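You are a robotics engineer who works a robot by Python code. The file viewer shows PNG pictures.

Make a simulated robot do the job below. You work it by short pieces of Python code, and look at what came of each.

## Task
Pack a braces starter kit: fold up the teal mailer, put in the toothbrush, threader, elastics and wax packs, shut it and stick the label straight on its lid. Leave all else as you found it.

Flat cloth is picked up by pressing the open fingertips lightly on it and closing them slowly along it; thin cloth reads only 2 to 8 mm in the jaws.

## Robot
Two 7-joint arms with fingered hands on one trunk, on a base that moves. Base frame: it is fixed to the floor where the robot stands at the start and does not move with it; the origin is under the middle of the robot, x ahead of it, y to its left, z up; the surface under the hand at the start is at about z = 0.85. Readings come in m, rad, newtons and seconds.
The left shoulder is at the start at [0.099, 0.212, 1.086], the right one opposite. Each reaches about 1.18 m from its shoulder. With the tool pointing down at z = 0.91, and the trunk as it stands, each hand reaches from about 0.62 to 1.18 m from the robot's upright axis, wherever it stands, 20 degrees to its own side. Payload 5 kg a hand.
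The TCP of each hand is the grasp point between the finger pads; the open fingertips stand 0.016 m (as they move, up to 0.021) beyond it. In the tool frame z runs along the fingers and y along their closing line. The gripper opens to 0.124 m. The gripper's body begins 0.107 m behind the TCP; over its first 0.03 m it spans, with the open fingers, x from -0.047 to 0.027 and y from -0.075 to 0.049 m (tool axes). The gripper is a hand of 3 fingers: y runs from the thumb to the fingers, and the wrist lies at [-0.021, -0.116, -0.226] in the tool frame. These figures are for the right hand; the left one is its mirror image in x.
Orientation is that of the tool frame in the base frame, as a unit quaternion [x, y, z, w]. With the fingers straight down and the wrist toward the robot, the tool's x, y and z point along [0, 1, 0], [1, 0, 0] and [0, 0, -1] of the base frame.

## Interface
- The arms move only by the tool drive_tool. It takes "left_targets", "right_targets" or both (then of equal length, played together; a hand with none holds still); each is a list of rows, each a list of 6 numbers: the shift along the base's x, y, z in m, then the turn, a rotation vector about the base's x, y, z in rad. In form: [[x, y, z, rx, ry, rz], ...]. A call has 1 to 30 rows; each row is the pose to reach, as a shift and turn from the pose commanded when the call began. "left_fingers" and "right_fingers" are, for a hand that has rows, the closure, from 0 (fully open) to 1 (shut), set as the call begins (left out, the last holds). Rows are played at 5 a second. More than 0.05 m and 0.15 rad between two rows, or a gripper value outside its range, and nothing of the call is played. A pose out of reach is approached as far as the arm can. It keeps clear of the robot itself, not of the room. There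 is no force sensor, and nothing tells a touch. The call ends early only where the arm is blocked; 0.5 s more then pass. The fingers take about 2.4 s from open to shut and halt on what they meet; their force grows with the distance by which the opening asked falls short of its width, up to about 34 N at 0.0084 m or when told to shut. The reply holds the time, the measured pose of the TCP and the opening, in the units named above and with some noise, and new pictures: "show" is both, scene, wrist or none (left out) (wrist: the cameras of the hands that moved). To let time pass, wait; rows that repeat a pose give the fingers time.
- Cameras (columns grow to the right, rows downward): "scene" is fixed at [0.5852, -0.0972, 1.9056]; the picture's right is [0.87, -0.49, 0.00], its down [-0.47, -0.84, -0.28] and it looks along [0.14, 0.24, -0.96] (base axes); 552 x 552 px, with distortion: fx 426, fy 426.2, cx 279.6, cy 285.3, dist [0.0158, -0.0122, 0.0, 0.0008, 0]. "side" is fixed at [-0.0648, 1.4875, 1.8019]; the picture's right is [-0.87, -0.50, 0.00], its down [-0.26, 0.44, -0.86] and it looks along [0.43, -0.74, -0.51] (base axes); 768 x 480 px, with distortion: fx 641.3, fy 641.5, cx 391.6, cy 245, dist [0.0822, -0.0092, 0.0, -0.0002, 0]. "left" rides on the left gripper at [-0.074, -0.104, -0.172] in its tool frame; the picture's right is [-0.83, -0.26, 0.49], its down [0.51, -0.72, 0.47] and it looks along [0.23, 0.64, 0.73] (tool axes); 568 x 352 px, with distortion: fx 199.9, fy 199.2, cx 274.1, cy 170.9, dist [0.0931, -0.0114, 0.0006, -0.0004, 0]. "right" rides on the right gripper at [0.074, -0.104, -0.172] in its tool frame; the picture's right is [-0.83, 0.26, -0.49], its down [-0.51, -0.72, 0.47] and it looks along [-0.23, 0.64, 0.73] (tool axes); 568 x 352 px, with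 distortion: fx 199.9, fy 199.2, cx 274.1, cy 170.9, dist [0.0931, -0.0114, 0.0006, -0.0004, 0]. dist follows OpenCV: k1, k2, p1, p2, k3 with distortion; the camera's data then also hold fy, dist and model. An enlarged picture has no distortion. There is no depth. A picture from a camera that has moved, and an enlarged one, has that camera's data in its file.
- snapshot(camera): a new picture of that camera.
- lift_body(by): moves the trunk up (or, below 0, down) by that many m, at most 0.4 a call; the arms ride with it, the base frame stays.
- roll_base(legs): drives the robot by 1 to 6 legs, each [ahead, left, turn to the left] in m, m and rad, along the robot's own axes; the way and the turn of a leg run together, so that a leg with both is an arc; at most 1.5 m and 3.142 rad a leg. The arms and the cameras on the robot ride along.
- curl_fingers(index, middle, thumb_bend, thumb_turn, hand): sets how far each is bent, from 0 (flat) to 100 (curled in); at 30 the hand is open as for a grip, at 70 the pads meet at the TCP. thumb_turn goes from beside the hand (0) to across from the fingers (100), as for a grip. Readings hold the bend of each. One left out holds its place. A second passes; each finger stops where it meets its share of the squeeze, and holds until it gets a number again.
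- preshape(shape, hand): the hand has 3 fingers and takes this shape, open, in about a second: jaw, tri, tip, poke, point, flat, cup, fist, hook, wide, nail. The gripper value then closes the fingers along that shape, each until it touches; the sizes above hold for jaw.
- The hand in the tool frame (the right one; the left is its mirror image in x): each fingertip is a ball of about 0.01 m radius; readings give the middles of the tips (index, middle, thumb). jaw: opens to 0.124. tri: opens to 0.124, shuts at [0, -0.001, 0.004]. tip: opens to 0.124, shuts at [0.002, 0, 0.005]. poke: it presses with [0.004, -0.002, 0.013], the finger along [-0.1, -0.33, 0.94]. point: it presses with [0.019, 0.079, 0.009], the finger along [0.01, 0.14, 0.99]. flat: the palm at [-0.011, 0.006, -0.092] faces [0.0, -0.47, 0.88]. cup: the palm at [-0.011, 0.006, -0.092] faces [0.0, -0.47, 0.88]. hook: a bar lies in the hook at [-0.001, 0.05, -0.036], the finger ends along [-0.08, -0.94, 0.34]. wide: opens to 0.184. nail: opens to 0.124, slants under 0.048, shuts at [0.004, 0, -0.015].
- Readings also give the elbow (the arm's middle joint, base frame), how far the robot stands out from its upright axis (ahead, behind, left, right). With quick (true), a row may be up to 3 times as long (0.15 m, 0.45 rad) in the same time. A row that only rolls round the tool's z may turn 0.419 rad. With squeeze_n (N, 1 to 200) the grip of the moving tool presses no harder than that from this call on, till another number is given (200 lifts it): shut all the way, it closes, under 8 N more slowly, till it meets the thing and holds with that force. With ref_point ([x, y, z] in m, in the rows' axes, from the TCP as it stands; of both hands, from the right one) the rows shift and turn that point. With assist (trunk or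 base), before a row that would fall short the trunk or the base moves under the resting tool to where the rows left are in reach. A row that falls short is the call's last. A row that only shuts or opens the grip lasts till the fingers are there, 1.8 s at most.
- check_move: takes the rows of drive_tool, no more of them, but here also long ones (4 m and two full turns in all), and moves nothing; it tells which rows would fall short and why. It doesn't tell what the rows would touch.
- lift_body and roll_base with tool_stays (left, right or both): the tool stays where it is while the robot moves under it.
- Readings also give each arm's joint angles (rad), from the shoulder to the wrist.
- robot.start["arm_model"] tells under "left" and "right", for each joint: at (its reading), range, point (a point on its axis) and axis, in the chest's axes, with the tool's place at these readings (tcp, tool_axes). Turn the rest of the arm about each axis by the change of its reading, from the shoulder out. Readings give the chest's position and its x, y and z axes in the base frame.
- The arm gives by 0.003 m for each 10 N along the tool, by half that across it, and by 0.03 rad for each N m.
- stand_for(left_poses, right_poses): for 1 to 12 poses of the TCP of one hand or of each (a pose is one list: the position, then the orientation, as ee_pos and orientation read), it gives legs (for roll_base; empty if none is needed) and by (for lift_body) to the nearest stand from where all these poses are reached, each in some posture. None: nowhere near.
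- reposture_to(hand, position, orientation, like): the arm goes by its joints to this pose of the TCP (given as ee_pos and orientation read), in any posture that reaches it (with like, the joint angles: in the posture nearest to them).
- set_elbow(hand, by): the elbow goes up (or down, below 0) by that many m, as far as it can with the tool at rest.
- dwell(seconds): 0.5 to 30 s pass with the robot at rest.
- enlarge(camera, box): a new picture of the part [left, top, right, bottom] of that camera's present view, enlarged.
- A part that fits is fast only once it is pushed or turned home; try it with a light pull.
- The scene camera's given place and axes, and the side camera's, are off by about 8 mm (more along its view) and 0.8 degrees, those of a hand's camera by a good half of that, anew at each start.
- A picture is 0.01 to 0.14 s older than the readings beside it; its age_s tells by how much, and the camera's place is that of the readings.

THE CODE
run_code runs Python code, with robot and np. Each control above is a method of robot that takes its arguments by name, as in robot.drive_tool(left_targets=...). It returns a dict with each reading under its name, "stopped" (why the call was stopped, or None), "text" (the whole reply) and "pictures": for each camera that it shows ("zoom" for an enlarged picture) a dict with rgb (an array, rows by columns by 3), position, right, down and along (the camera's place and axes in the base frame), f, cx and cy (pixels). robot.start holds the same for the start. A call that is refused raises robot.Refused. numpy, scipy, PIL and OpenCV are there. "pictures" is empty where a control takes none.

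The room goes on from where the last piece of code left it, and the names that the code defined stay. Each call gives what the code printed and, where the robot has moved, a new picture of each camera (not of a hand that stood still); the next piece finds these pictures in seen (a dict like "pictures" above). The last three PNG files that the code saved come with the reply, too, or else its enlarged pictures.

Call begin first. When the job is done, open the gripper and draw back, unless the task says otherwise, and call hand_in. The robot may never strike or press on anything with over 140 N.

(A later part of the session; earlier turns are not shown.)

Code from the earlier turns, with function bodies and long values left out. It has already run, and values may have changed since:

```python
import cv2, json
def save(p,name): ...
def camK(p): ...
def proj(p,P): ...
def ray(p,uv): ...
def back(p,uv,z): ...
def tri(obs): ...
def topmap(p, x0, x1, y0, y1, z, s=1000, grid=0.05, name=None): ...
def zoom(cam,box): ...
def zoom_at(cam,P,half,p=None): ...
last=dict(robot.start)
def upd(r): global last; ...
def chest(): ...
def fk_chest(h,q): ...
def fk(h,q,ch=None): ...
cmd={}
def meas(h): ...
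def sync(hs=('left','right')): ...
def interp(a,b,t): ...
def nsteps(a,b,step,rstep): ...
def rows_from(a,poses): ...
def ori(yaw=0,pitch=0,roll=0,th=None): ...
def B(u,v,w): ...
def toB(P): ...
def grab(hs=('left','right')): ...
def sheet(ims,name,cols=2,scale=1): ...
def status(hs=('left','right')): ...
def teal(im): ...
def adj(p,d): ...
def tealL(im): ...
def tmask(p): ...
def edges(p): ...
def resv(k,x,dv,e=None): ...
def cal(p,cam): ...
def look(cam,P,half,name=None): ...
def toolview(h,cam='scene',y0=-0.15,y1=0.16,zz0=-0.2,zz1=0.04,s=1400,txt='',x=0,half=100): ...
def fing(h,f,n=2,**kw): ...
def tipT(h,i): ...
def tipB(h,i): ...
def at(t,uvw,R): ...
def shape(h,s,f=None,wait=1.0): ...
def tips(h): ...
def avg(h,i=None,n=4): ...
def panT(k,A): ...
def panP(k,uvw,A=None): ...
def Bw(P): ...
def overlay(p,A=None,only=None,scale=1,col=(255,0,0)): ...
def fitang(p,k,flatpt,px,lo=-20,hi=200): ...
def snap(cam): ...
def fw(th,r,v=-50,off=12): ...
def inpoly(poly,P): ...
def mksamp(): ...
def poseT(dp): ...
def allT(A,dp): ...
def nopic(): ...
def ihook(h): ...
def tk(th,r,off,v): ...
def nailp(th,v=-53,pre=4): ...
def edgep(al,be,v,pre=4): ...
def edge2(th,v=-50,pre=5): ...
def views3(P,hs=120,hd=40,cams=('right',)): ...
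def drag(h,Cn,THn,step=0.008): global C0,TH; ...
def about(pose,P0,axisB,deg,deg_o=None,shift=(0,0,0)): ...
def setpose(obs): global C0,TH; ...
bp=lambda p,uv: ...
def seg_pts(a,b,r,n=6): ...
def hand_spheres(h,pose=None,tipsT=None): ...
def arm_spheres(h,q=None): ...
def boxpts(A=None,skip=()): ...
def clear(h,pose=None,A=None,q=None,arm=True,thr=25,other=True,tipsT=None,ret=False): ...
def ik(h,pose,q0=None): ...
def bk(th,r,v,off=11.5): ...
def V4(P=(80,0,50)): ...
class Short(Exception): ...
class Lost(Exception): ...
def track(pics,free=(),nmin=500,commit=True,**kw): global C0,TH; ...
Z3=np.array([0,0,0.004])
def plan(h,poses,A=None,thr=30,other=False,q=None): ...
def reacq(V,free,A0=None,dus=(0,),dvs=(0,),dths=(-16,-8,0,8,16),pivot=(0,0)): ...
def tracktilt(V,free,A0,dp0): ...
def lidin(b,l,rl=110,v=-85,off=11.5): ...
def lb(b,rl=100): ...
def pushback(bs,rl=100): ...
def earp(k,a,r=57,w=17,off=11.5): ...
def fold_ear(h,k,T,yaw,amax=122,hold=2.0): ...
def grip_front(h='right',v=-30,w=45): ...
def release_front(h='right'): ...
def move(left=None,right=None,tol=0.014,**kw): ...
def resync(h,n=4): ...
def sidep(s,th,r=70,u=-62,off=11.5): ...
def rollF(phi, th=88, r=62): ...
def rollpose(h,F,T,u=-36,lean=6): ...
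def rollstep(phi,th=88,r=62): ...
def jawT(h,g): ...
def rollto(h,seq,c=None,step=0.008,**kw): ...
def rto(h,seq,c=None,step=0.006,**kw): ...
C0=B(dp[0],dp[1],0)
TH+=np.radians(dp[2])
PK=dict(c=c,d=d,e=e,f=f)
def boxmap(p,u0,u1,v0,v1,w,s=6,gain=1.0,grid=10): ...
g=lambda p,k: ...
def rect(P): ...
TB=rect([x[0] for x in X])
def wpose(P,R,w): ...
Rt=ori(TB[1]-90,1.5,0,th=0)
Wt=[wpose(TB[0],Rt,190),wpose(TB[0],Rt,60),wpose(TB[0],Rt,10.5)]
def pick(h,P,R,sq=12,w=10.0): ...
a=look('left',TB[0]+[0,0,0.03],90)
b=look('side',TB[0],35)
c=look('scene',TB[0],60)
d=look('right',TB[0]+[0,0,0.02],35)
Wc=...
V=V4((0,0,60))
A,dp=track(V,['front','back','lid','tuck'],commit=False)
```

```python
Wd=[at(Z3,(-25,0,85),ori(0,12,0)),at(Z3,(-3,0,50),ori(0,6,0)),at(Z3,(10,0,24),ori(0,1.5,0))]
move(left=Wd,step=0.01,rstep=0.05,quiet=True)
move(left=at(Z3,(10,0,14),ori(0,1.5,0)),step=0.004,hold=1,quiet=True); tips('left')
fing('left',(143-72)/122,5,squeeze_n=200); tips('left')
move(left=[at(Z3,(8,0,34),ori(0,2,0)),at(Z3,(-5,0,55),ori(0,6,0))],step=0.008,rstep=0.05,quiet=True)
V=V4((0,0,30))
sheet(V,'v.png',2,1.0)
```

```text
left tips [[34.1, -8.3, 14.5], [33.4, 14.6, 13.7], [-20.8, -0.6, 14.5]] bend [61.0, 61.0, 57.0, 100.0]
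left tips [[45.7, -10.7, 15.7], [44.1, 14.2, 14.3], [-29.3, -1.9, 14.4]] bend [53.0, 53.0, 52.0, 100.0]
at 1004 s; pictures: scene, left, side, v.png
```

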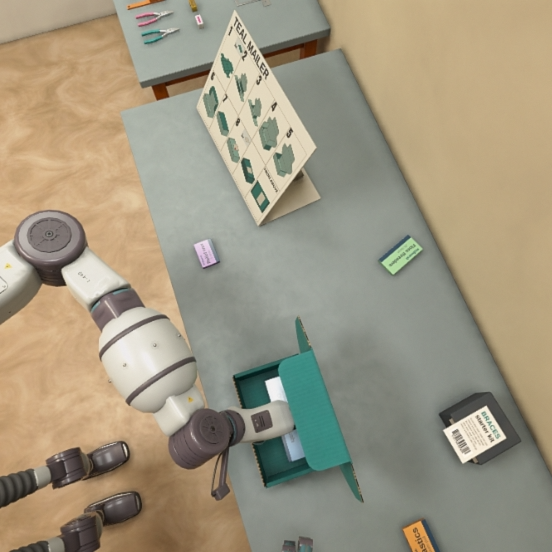

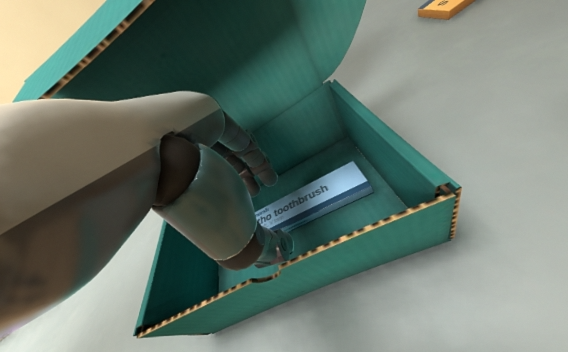

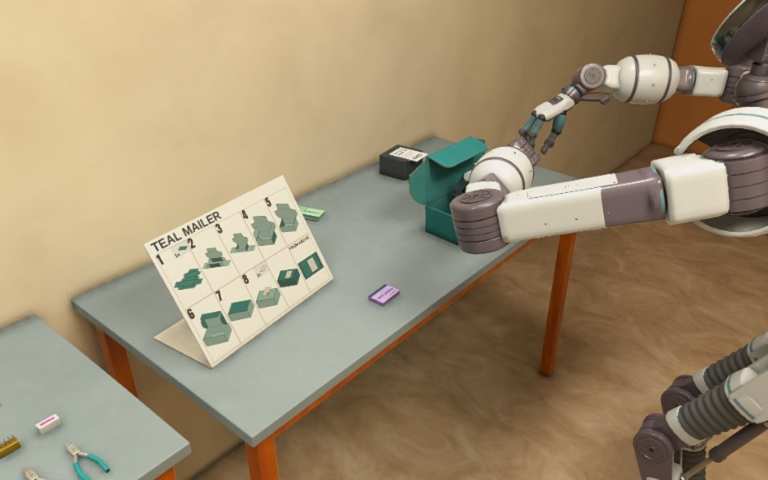

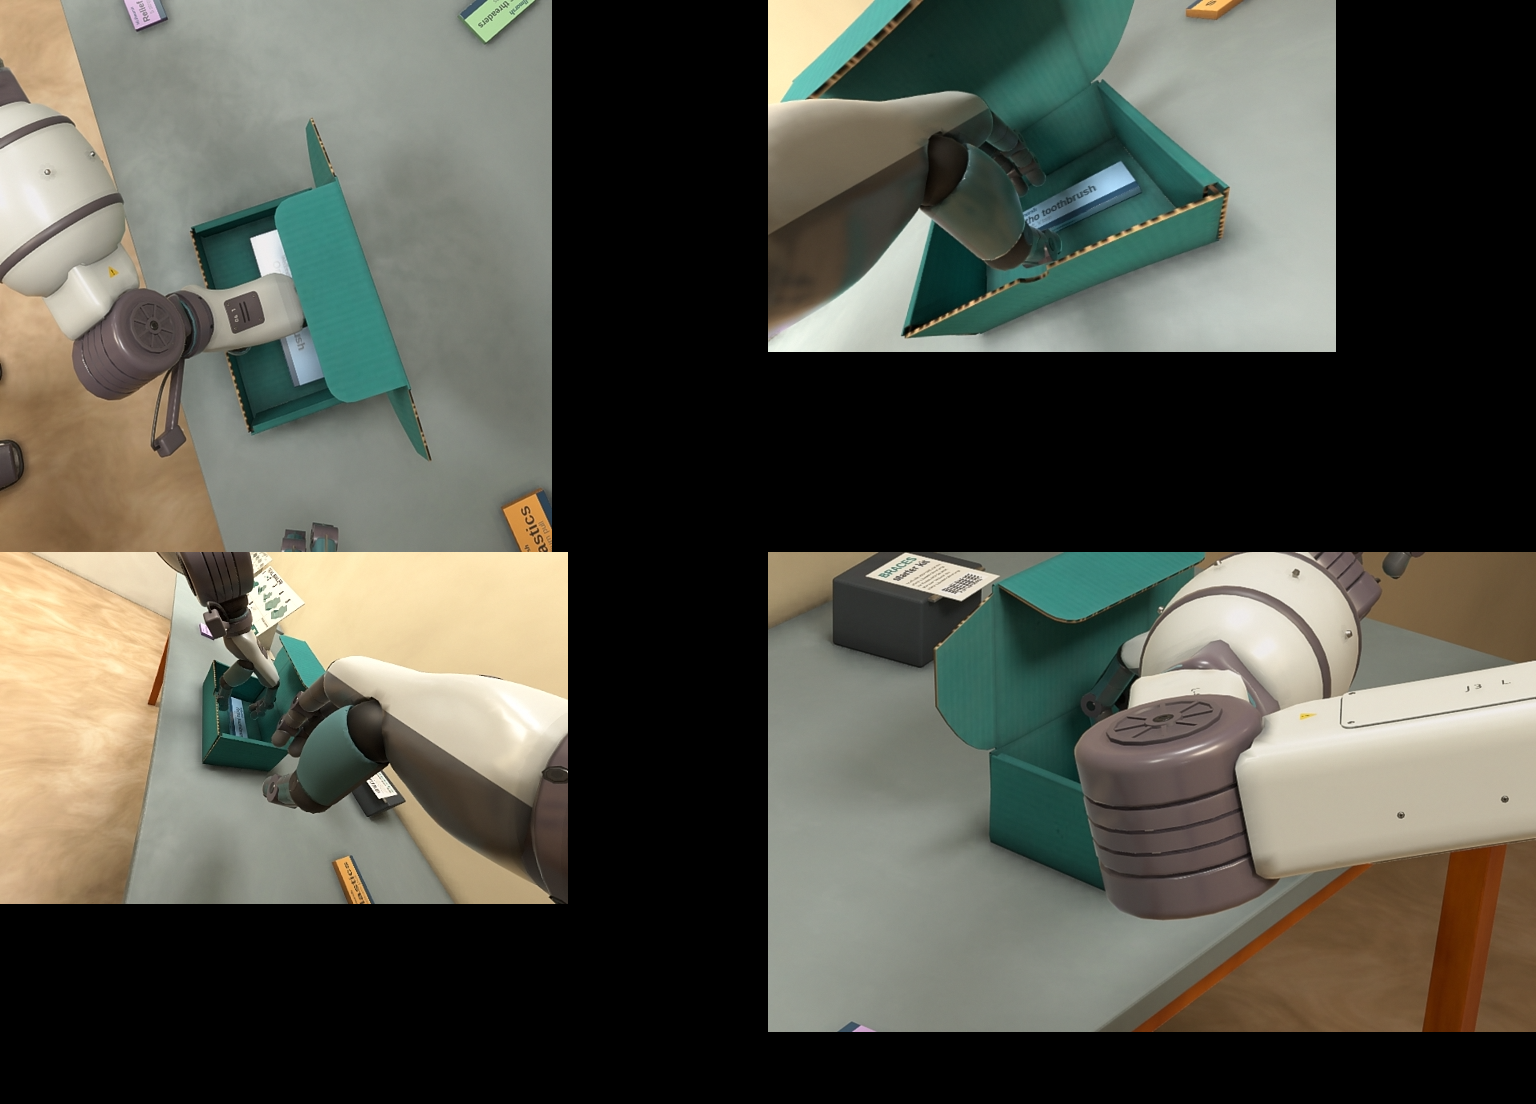

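```python
A,dp=track(V,['front','back','lid','tuck'],dp0=np.array([10,0,0,0,0,0.]))
a=look('scene',B(0,0,16),70); b=look('left',B(0,-40,16),110)
sheet([boxmap(a,-90,90,-125,125,16,s=3),boxmap(b,-90,90,-125,125,16,s=3)],'v.png',2,1.0)
s=look('side',meas('right')[0]+np.array([0,0,0.05]),45); save(s,'a.png')
```

```text
dp [10.1  0.7 -1.4  0.   0.   0. ] {'front': (88.2, 0.2), 'back': (87.2, 0.2), 'lid': (-0.6, 0.3), 'tuck': (104.7, 0.1)} n 690 med 0.58
at 1004 s; pictures: v.png, a.png
```

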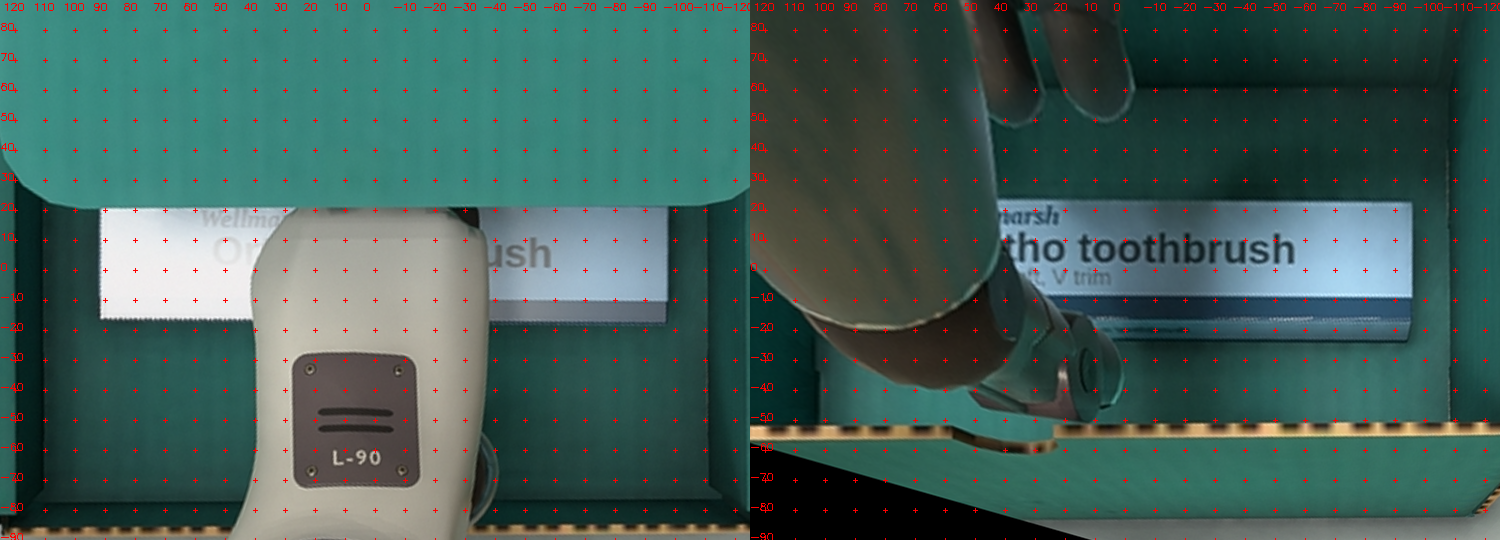

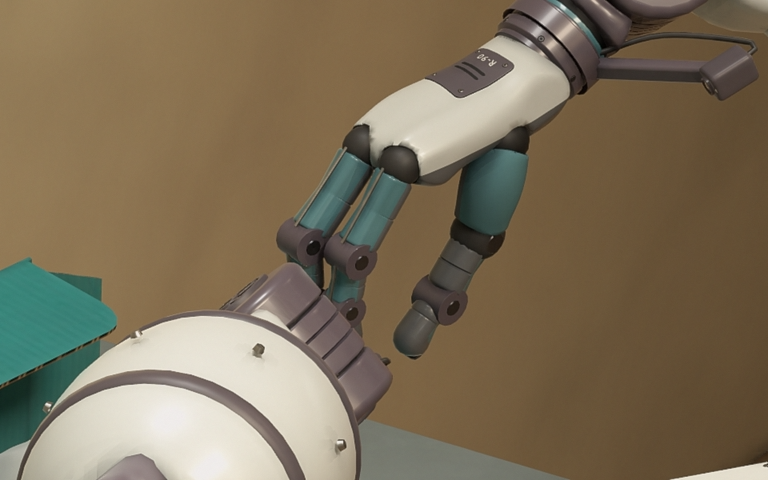

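```python
_hs0=hand_spheres
KNUCK=True
def hand_spheres(h,pose=None,tipsT=None):
    S=_hs0(h,pose,tipsT)
    if KNUCK:
        p,R=pose or meas(h); m=np.array([1 if h=='right' else -1,1,1]); T=[np.array(t)*m for t in (tipsT or last[h+'_fingertips'])]; X=[]
        for n,t,x in(('index',T[0],0.011),('middle',T[1],-0.015)):
            if t[2]<-0.012: continue
            k=np.array([x,0.050+0.47*(t[1]-0.01),-0.05])
            X+=[(n,)+s for s in seg_pts((x,0.04,-0.097),k,0.012)+seg_pts(k,t,0.011)]
        t=T[2]
        if t[2]>-0.012:
            k=np.array([0.003,-0.043+0.35*(t[1]+0.011),-0.048]); X+=[('thumb',)+s for s in seg_pts((0.005,-0.04,-0.1),k,0.017)+seg_pts(k,t,0.011)]
        S=S+[(n,p+R.apply(c*m),r) for n,c,r in X]
    return S
fT=np.array([0.003,0.01,0.005])
Wp=[at(fT,(-15,-2,60),ori(0,-8,0)),at(fT,(-30,-2,38),ori(0,-24,0)),at(fT,(-30,-2,14.5),ori(0,-24,0)),at(fT,(-10,-2,14.5),ori(0,-8,0)),at(fT,(8,-2,15),ori(0,4,0)),at(fT,(24,-2,17),ori(0,13,0))]
for w in Wp:
    q,e,er=ik('left',w); print(np.round(q,2),end=' '); clear('left',w,q=q,thr=18,tipsT=jawT('left',21),other=False)
nopic()
```

```text
[ 1.69  0.58 -1.47  1.8   0.85 -1.39  1.23] left clear: 
[ 1.65  0.52 -1.41  1.64  1.09 -1.48  1.07] left clear: wrist-tuck:15 thumb-front:17
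[ 1.63  0.51 -1.42  1.62  1.07 -1.45  1.07] left clear: index-base:2 middle-base:3 index-table:4 middle-table:4 thumb-front:7 thumb-base:8 thumb-table:10 wrist-tuck:14
[ 1.64  0.57 -1.5   1.76  0.8  -1.33  1.24] left clear: index-base:3 middle-base:3 thumb-base:3 index-table:4 middle-table:4 thumb-table:4 thumb-front:9
[ 1.62  0.59 -1.54  1.82  0.54 -1.27  1.36] left clear: thumb-base:-1 thumb-table:1 index-base:3 middle-base:4 index-table:5 middle-table:5 thumb-front:15
[ 1.59  0.6  -1.57  1.85  0.34 -1.24  1.44] left clear: thumb-base:-2 thumb-table:-1 index-base:5 middle-base:5 index-table:7 middle-table:7
at 1004 s; pictures: n.png
```

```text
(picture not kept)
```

```python
fing('left',1.0,6,squeeze_n=10)
move(left=Wp[:3],step=0.008,rstep=0.06,quiet=True); tips('left')
move(left=Wp[3:],step=0.005,rstep=0.05,hold=1,quiet=True); tips('left')
move(left=[at(fT,(10,-2,30),ori(0,8,0)),at(fT,(-10,0,70),ori(0,8,0)),at(fT,(-35,0,125),ori(0,12,0)),at(fT,(-80,40,170),ori(0,12,0))],step=0.015,quiet=True)
V=V4((0,0,40))
A,dp=track(V,['front','back','lid','tuck'])
b=look('left',B(20,-20,16),100); c=look('right',B(20,0,16),50)
sheet([V[0],b,c,boxmap(b,-90,90,-125,125,16,s=2.5,grid=20)],'v.png',2,1.0)
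```

```text
left tips [[-32.3, -14.2, 20.4], [-35.7, 8.6, 24.9], [-44.7, -6.7, 26.7]] bend [71.0, 72.0, 70.0, 100.0]
left tips [[19.5, -14.6, 16.8], [15.4, 8.3, 17.9], [5.8, -7.1, 14.4]] bend [71.0, 72.0, 70.0, 100.0]
dp [15.   0.2 -0.1  0.   0.   0. ] {'front': (87.1, 0.2), 'back': (87.2, 0.2), 'lid': (-0.8, 0.2), 'tuck': (105.1, 0.2)} n 823 med 0.53
at 1017 s; pictures: scene, left, side, v.png
```

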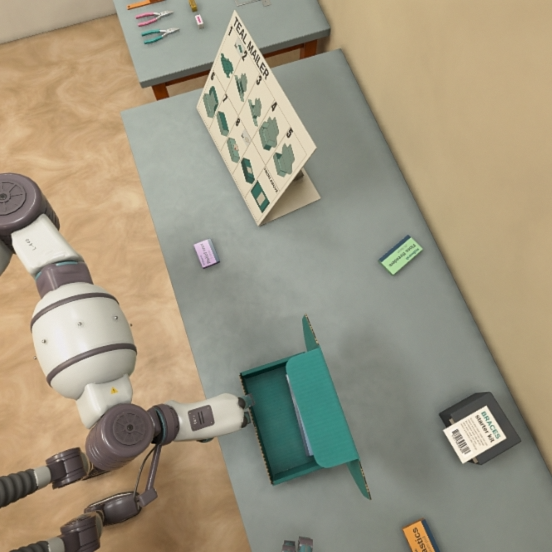

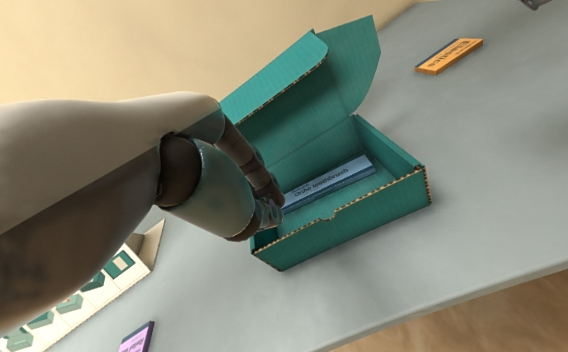

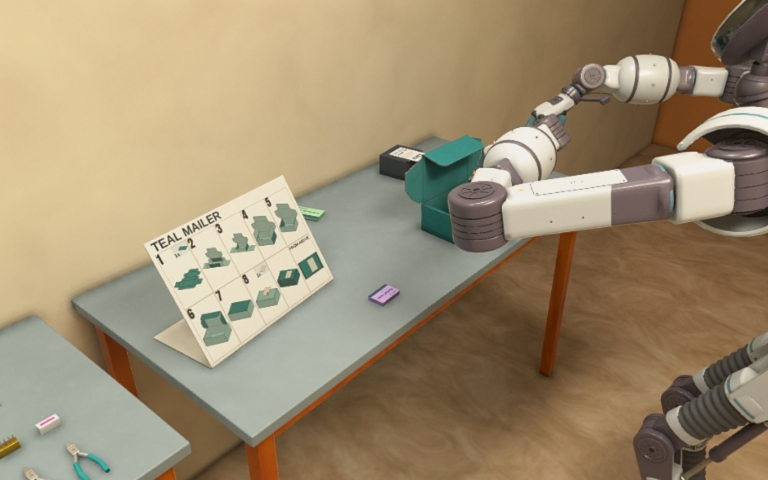

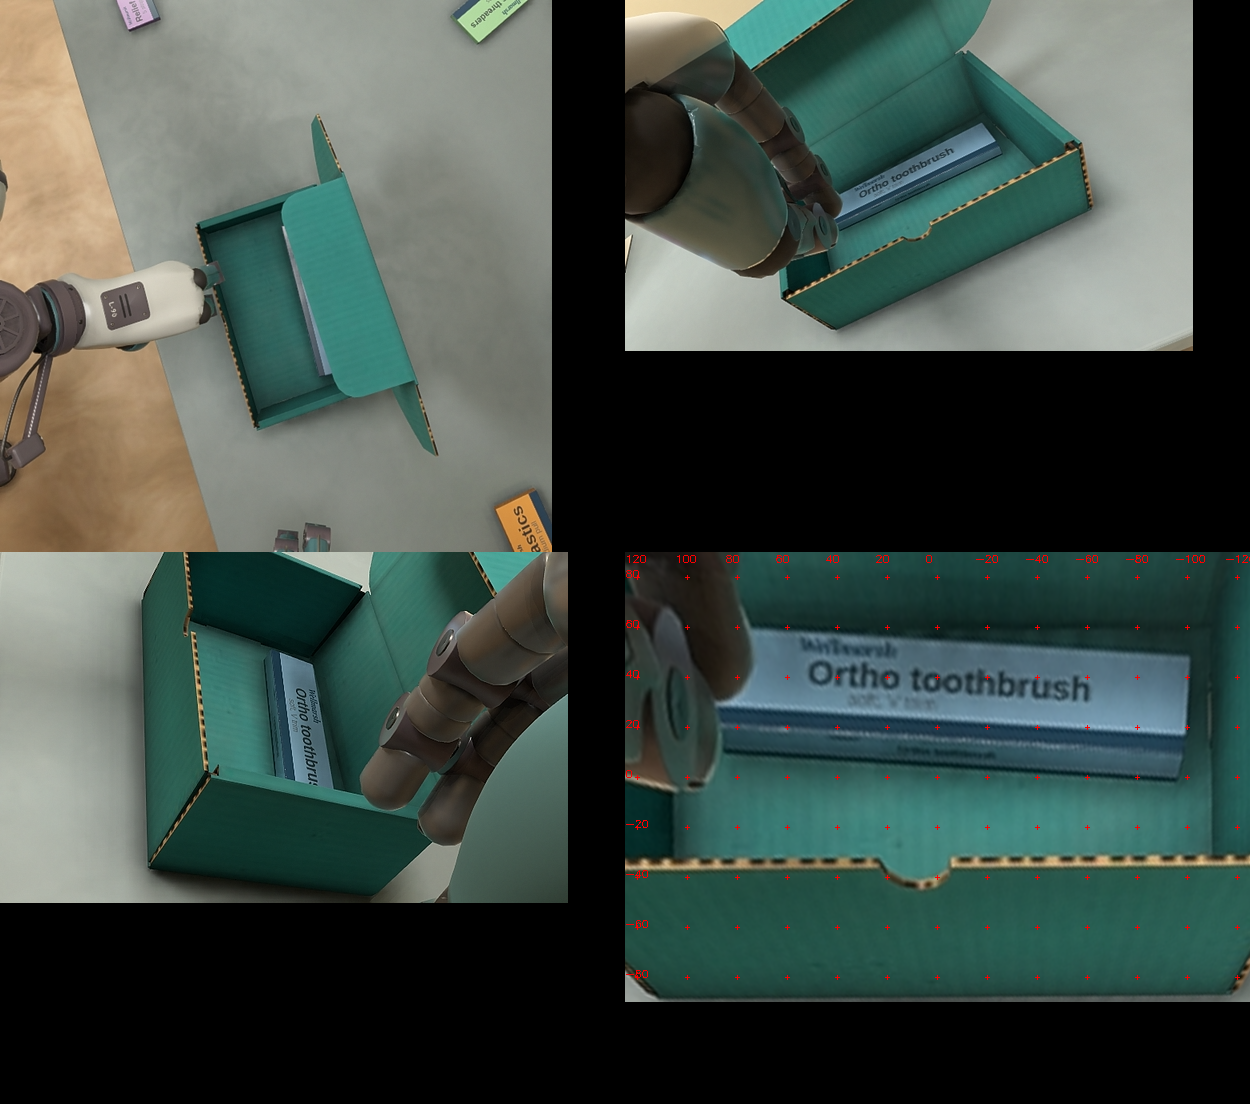

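```python
Wp=[at(fT,(-30,-28,125),ori(0,12,0)),at(fT,(-5,-28,70),ori(0,3,0)),at(fT,(-3,-28,38),ori(0,-10,0)),at(fT,(-3,-28,15),ori(0,-10,0)),at(fT,(12,-28,16),ori(0,2,0)),at(fT,(29,-28,17.5),ori(0,13,0))]
plan('left',Wp,thr=20,other=True)
move(left=Wp[:3],step=0.014,rstep=0.08,quiet=True); tips('left')
move(left=Wp[3],step=0.006,hold=1,quiet=True); tips('left')
move(left=Wp[4:],step=0.005,rstep=0.05,hold=1,quiet=True); tips('left')
move(left=[at(fT,(12,-28,32),ori(0,8,0)),at(fT,(-5,-20,70),ori(0,8,0)),at(fT,(-35,0,125),ori(0,12,0)),at(fT,(-80,40,170),ori(0,12,0))],step=0.015,quiet=True)
V=V4((0,0,40))
A,dp=track(V,['front','back','lid','tuck'])
b=look('left',B(20,-20,16),100); c=look('right',B(20,0,16),50)
sheet([V[0],b,c,boxmap(b,-90,90,-125,125,16,s=2.5,grid=20)],'v.png',2,1.0)
```

```text
0 [ 1.71  0.6  -1.5   2.01  0.49 -1.44  1.43] 0.0 left clear: index-tuck:19 middle-tuck:20
1 [ 1.68  0.55 -1.5   1.84  0.63 -1.36  1.33] 0.0 left clear: palm-tuck:16
2 [ 1.67  0.5  -1.47  1.68  0.87 -1.36  1.18] 0.0 left clear: 
3 [ 1.65  0.49 -1.48  1.66  0.84 -1.34  1.19] 0.0 left clear: index-base:4 thumb-base:4 index-table:5 thumb-table:5 middle-base:6 middle-table:8
4 [ 1.61  0.52 -1.5   1.74  0.59 -1.29  1.31] 0.0 left clear: thumb-base:1 thumb-table:3 index-base:4 index-table:5 middle-base:6 middle-table:7
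5 [ 1.58  0.54 -1.53  1.78  0.34 -1.25  1.41] 0.0 left clear: thumb-base:-1 thumb-table:1 index-base:5 index-table:6 middle-base:6 middle-table:7 index-back:17 index-lid:17 middle-back:18 middle-lid:19
left tips [[-6.4, -40.8, 40.2], [-9.6, -17.9, 42.7], [-19.9, -33.2, 43.3]] bend [71.0, 72.0, 70.0, 100.0]
left tips [[-7.1, -40.3, 16.4], [-10.5, -17.0, 18.6], [-20.6, -32.8, 19.5]] bend [71.0, 72.0, 70.0, 100.0]
left tips [[25.3, -39.0, 17.2], [22.7, -15.1, 18.2], [11.6, -31.5, 14.8]] bend [71.0, 72.0, 70.0, 100.0]
dp [ 2.1 -0.5  0.3  0.   0.   0. ] {'front': (87.0, 0.2), 'back': (87.8, 0.2), 'lid': (-1.5, 0.3), 'tuck': (105.7, 0.2)} n 723 med 0.57
at 1028 s; pictures: scene, left, side, v.png
```

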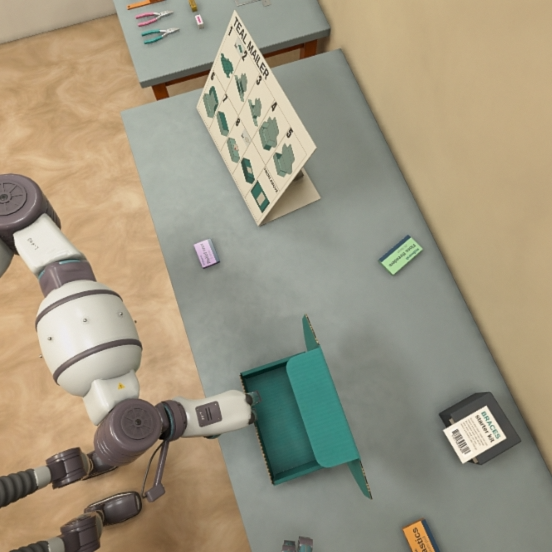

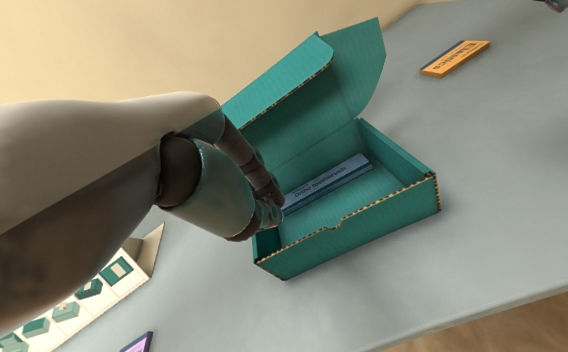

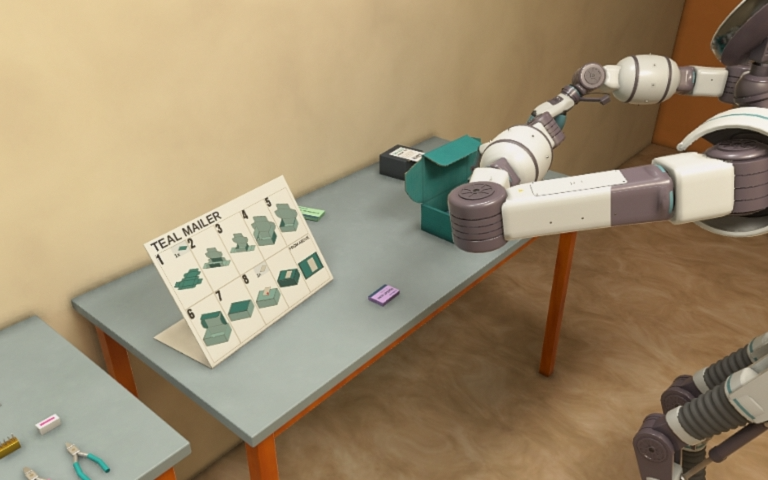

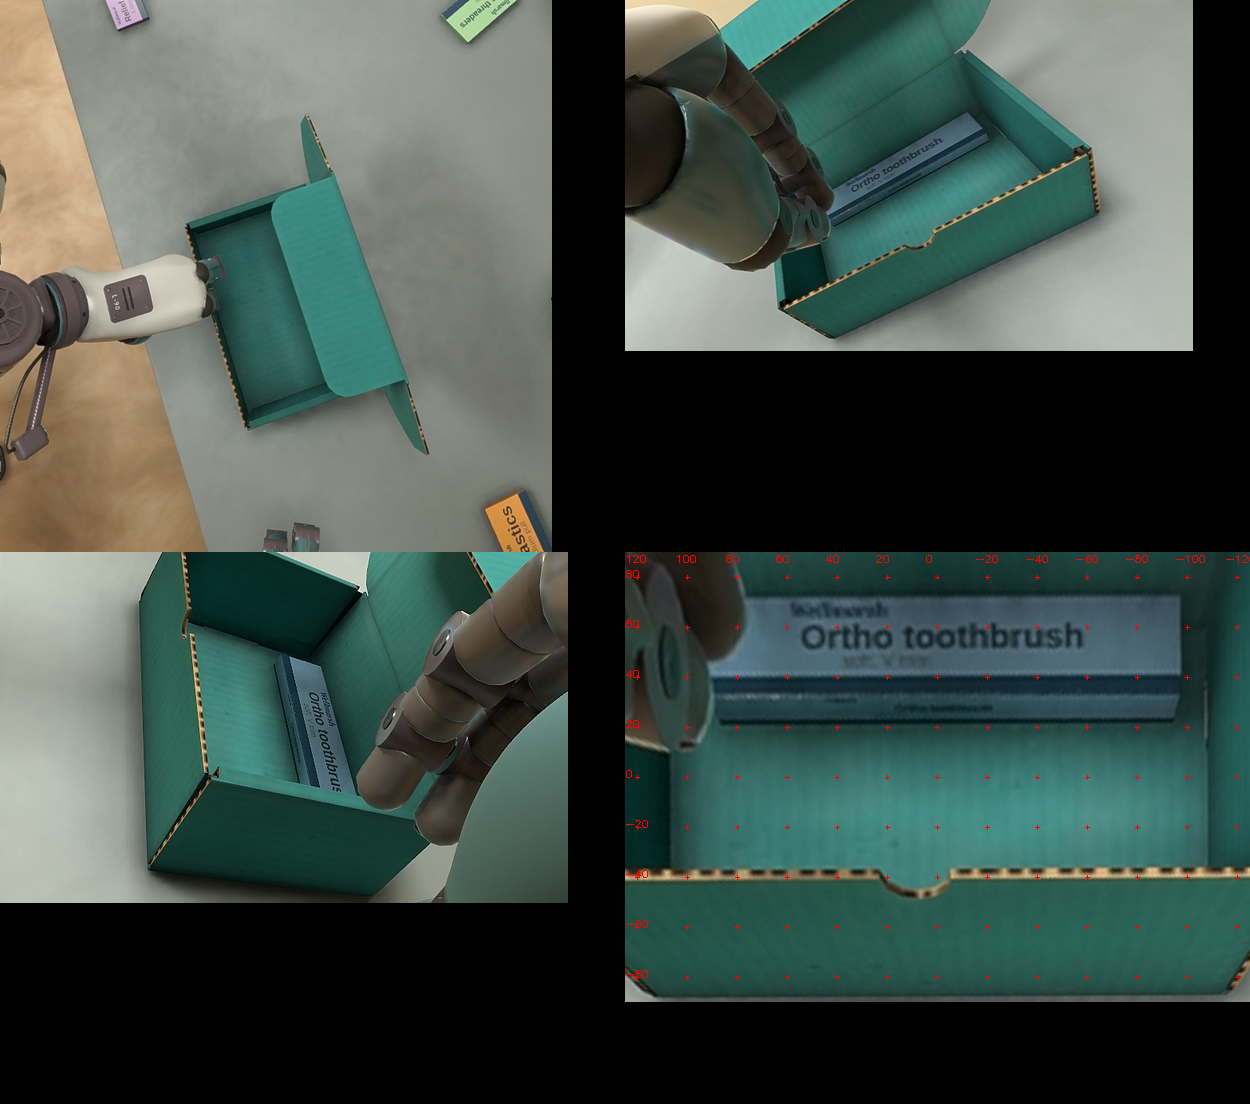

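```python
d=look('scene',np.array([1.1,0.08,0.86]),70); s1=look('side',np.array([1.06,0.05,0.86]),35)
im=topmap(d,0.92,1.26,-0.09,0.25,0.851,s=1800,grid=0.05)
sheet([im,s1],'v.png',2,1.0)
FT=rect(back(PK['d'],[(379,107),(494,221),(261,424),(147,304)],0.863))
Rf=ori(FT[1],1.0,0,th=0); ps=wpose(FT[0],Rf,10)
print(robot.stand_for(left_poses=[list(ps[0])+list(ps[1].as_quat())])['text'])
print(C0,np.degrees(TH))
```

```text
centre [1.0641 0.079  0.863 ] L 108.9 W 54.0 long axis 10.6
legs: [[0.3, 0.0, 0.0]]
by: 0.0
[ 0.6101 -0.124   0.851 ] -11.757412106733682
at 1028 s; pictures: scene, side, v.png
```

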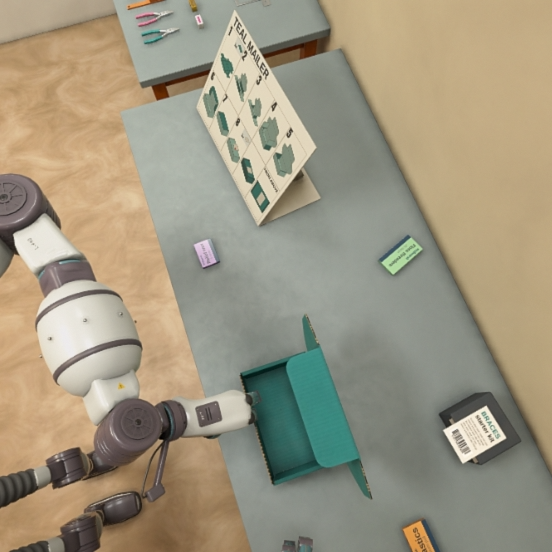

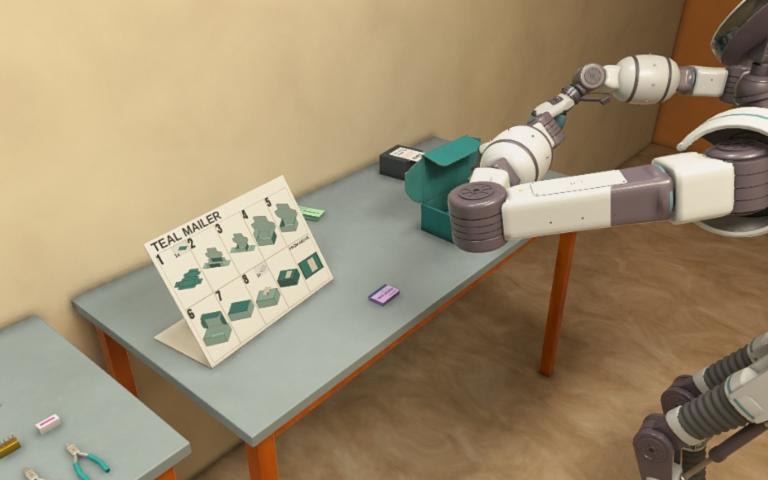

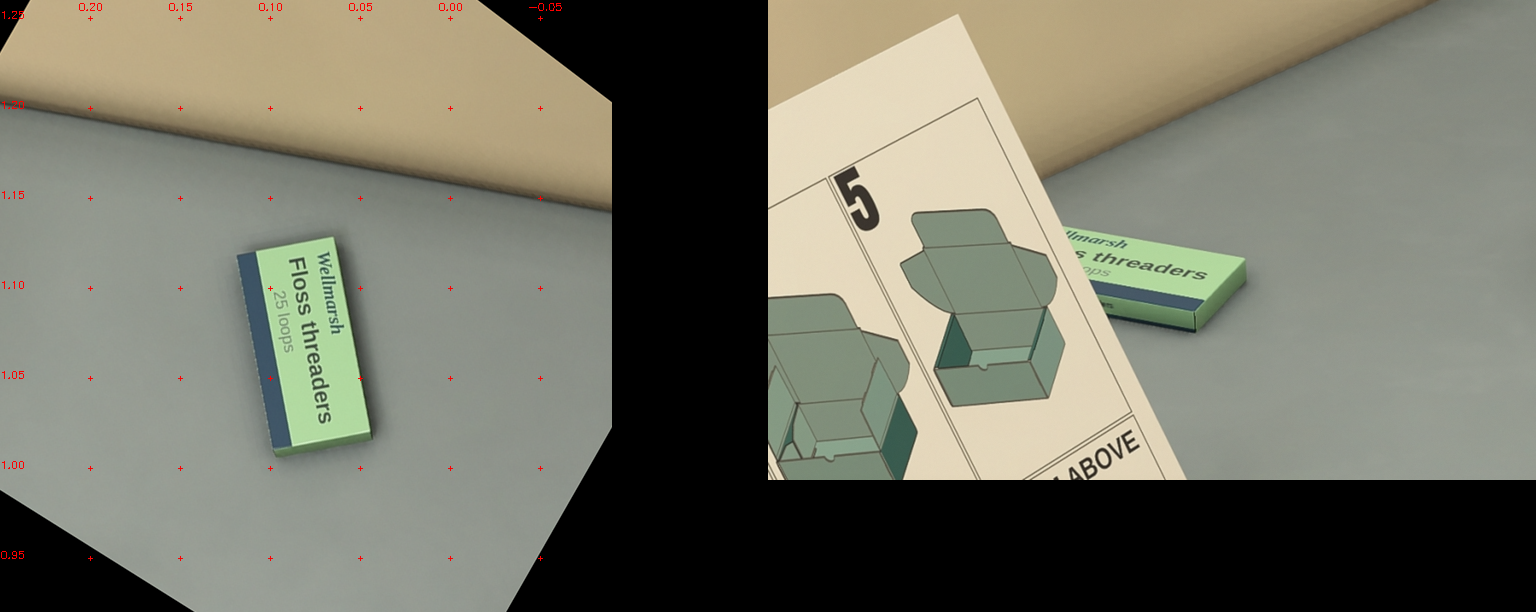

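```python
hd=np.array([np.cos(-0.183),np.sin(-0.183),0])
for adv in (0.16,0.2,0.24,0.28):
    for w in (10,120):
        ps=wpose(FT[0]-adv*hd,Rf,w); q,e,er=ik('left',ps); print(adv,w,np.round(q,2),round(e,1), robot.check_move(left_targets=rows_from(cmd['left'],[at(Z3,(-80,230,200),ori(0,10,0)),ps]))['text'].split('\n')[0][:150])
s=look('side',np.array([0.1,0,0.75]),200); save(s,'a.png')
```

```text
0.16 10 [ 1.67  0.47 -1.36  0.84  0.81 -0.97  0.91] 0.0 every row is in reach
0.16 120 [ 1.77  0.52 -1.32  0.94  0.85 -1.12  0.88] 0.0 every row is in reach
0.2 10 [ 1.65  0.58 -1.39  1.06  0.78 -1.03  1.02] 0.0 every row is in reach
0.2 120 [ 1.76  0.62 -1.34  1.14  0.84 -1.17  0.97] 0.0 every row is in reach
0.24 10 [ 1.64  0.67 -1.41  1.23  0.75 -1.08  1.11] 0.0 every row is in reach
0.24 120 [ 1.75  0.71 -1.36  1.31  0.82 -1.22  1.05] 0.0 every row is in reach
0.28 10 [ 1.63  0.75 -1.43  1.39  0.72 -1.12  1.19] 0.0 every row is in reach
0.28 120 [ 1.73  0.78 -1.37  1.46  0.81 -1.25  1.12] 0.0 every row is in reach
at 1028 s; pictures: scene, side, a.png
```

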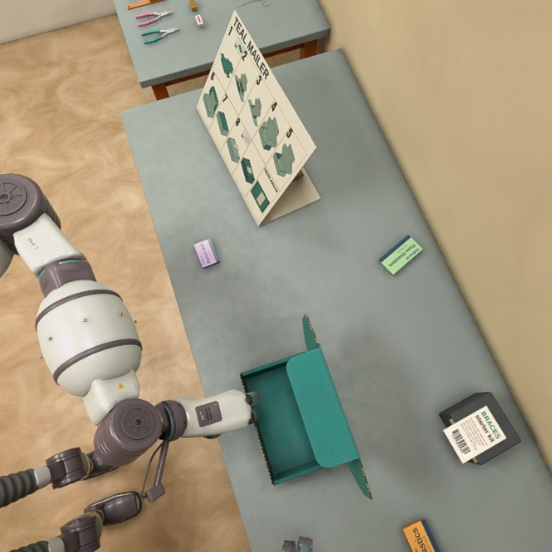

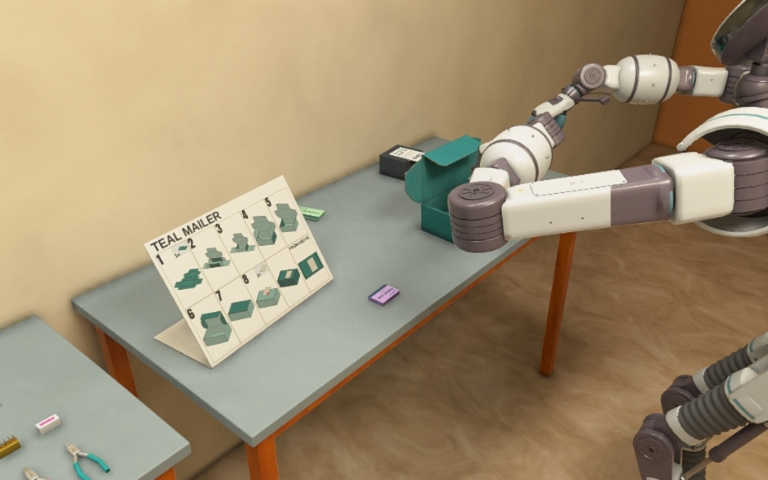

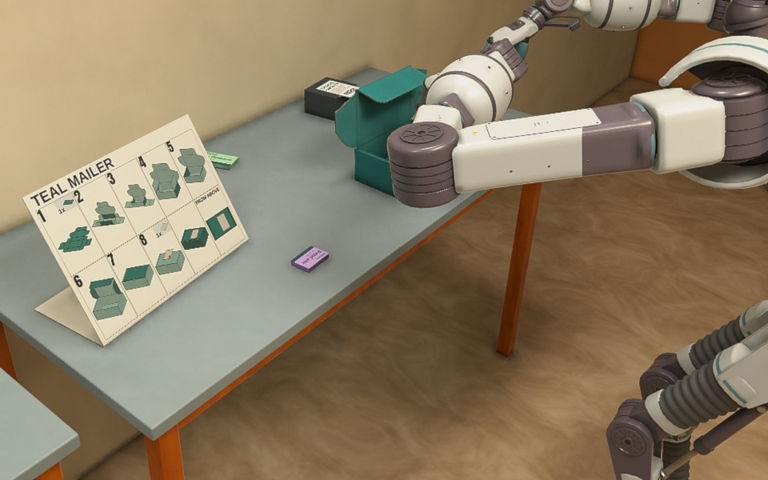

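```python
move(left=[at(Z3,(-70,200,170),ori(0,8,0)),at(Z3,(20,290,150),ori(10,3,0))],step=0.03,quiet=True)
r=upd(robot.roll_base(legs=[[0.19,0,0]],tool_stays='both')); print(r['stopped'], last['robot x, y, heading'])
resync('left',2); resync('right',2)
Wf=[wpose(FT[0]+np.array([-0.2,0.04,0]),Rf,130),wpose(FT[0]+np.array([-0.03,0,0]),Rf,90),wpose(FT[0],Rf,40),wpose(FT[0],Rf,10)]
plan('left',Wf,thr=70,other=True)
print(robot.check_move(left_targets=rows_from(cmd['left'],Wf))['text'])
nopic()
```

```text
None [0.0325, -0.0424, -0.185]
0 [ 1.74  0.98 -1.43  1.83  0.8  -1.33  1.29] 0.0 left clear: 
1 [ 1.75  0.66 -1.43  1.22  0.84 -1.13  1.06] 0.0 left clear: 
2 [ 1.71  0.58 -1.44  1.04  0.83 -1.03  1.01] 0.0 left clear: thumb-table:26 index-table:28 middle-table:30
3 [ 1.68  0.56 -1.45  1.    0.82 -0.99  1.02] 0.0 left clear: thumb-table:-4 index-table:-2 middle-table:0
every row is in reach
left fingertips at the last pose, as now bent (base frame): [[1.07, 0.073, 0.859], [1.063, 0.096, 0.861], [1.055, 0.079, 0.861]]
at 1037 s; pictures: scene, left, side, n.png
```

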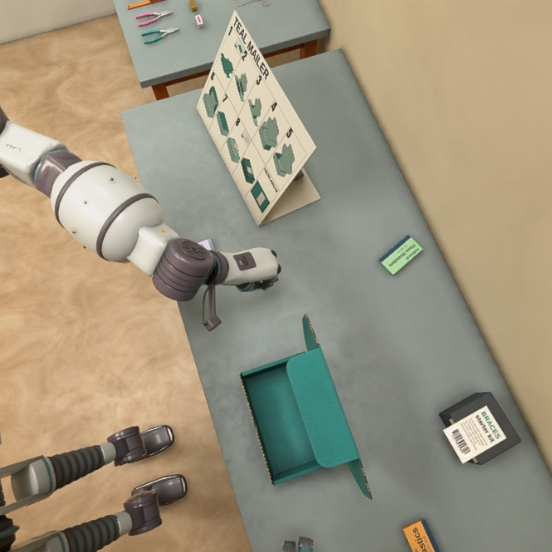

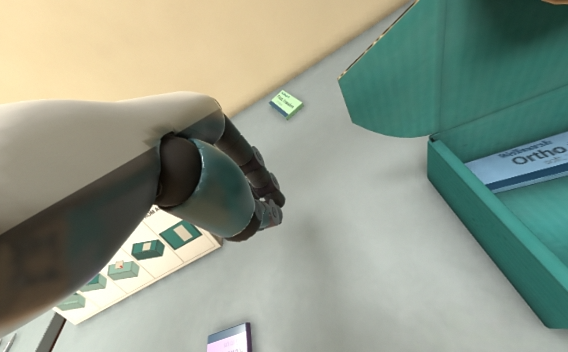

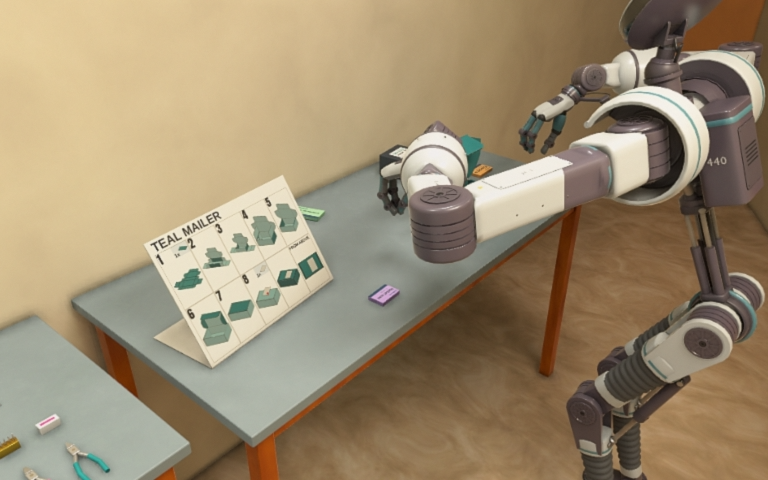

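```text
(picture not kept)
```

```python
move(left=Wf[:2],lf=0.0,step=0.025,squeeze_n=200,quiet=True)
move(left=Wf[2],step=0.012,hold=2,quiet=True)
a=look('left',FT[0],80); b=look('side',FT[0],25); c=look('scene',FT[0],45)
def mark(p,Ps,col=(255,0,0)):
    im=np.asarray(p['rgb']).astype(np.uint8).copy()
    for uv in proj(p,np.array(Ps)): cv2.drawMarker(im,(int(round(uv[0])),int(round(uv[1]))),col,0,9,1)
    return im
def corners(pk,z=None):
    c,ang,L,Wd=pk; a=np.radians(ang); e1=np.array([np.cos(a),np.sin(a),0]); e2=np.array([-e1[1],e1[0],0]); c=c.copy()
    if z: c[2]=z
    return [c+i*L/2*e1+j*Wd/2*e2 for i,j in((1,1),(1,-1),(-1,-1),(-1,1))]
tw=lambda h:[meas(h)[0]+meas(h)[1].apply(t) for t in last[h+'_fingertips']]
sheet([mark(p,corners(FT)+[np.r_[t[:2],0.861] for t in tw('left')]) for p in (a,b,c)],'v.png',2,1.0)
print(np.round(tw('left'),4))
```

```text
[[1.133  0.0839 0.8914]
 [1.1302 0.1074 0.8919]
 [0.9931 0.0671 0.8909]]
at 1043 s; pictures: scene, left, side, v.png
```

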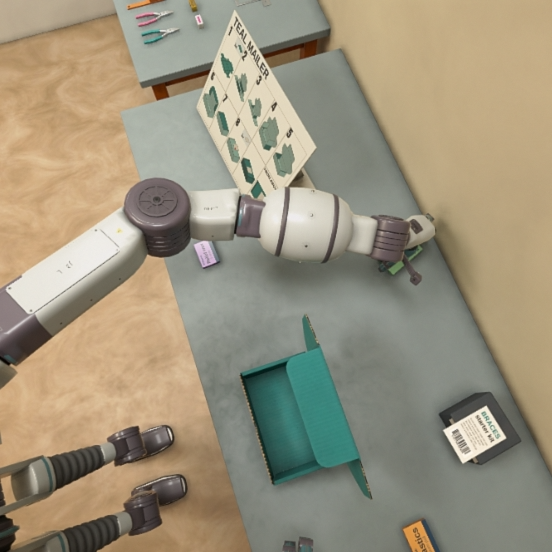

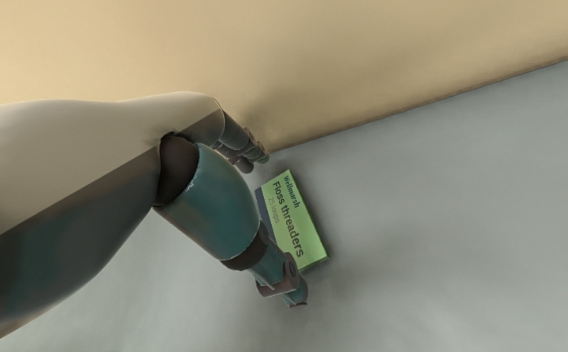

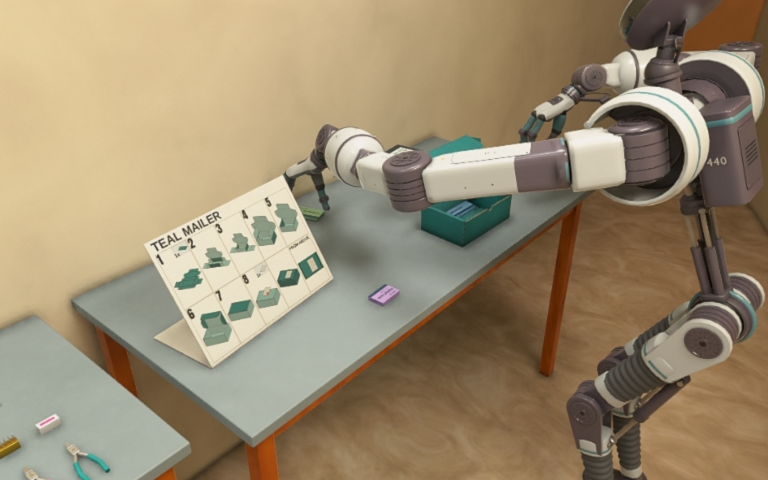

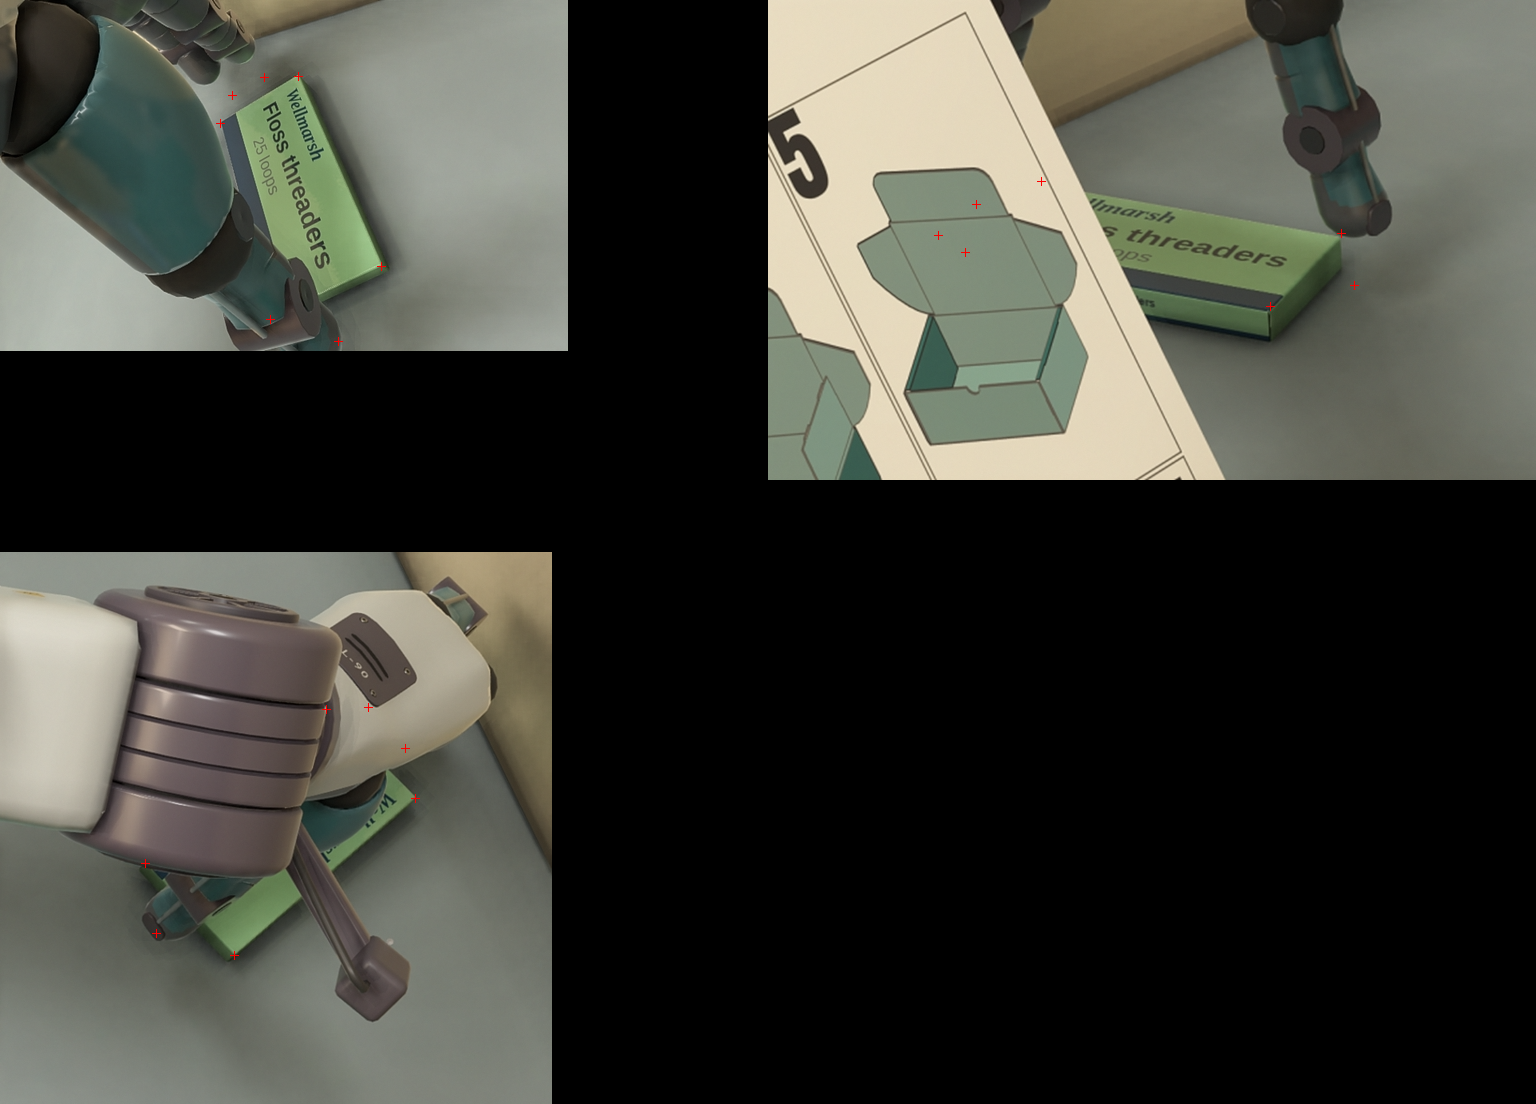

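```python
pick('left',FT[0]+np.array([0.001,0,0]),Rf,sq=12,w=9.0)
a=look('left',FT[0]+[0,0,0.03],90); b=look('side',FT[0]+[0,0,0.02],25)
sheet([a,b],'v.png',2,1.0)
```

```text
left tips [[471.8, 309.5, 9.7], [464.2, 331.9, 10.2], [338.1, 264.8, 8.8]] bend [30.0, 30.0, 33.0, 97.0]
gap 0.1082
left tips [[465.9, 307.4, 10.0], [456.2, 327.7, 11.0], [347.2, 267.3, 9.7]] bend [34.0, 36.0, 36.0, 98.0]
gap 0.1084
at 1050 s; pictures: scene, left, side, v.png
```

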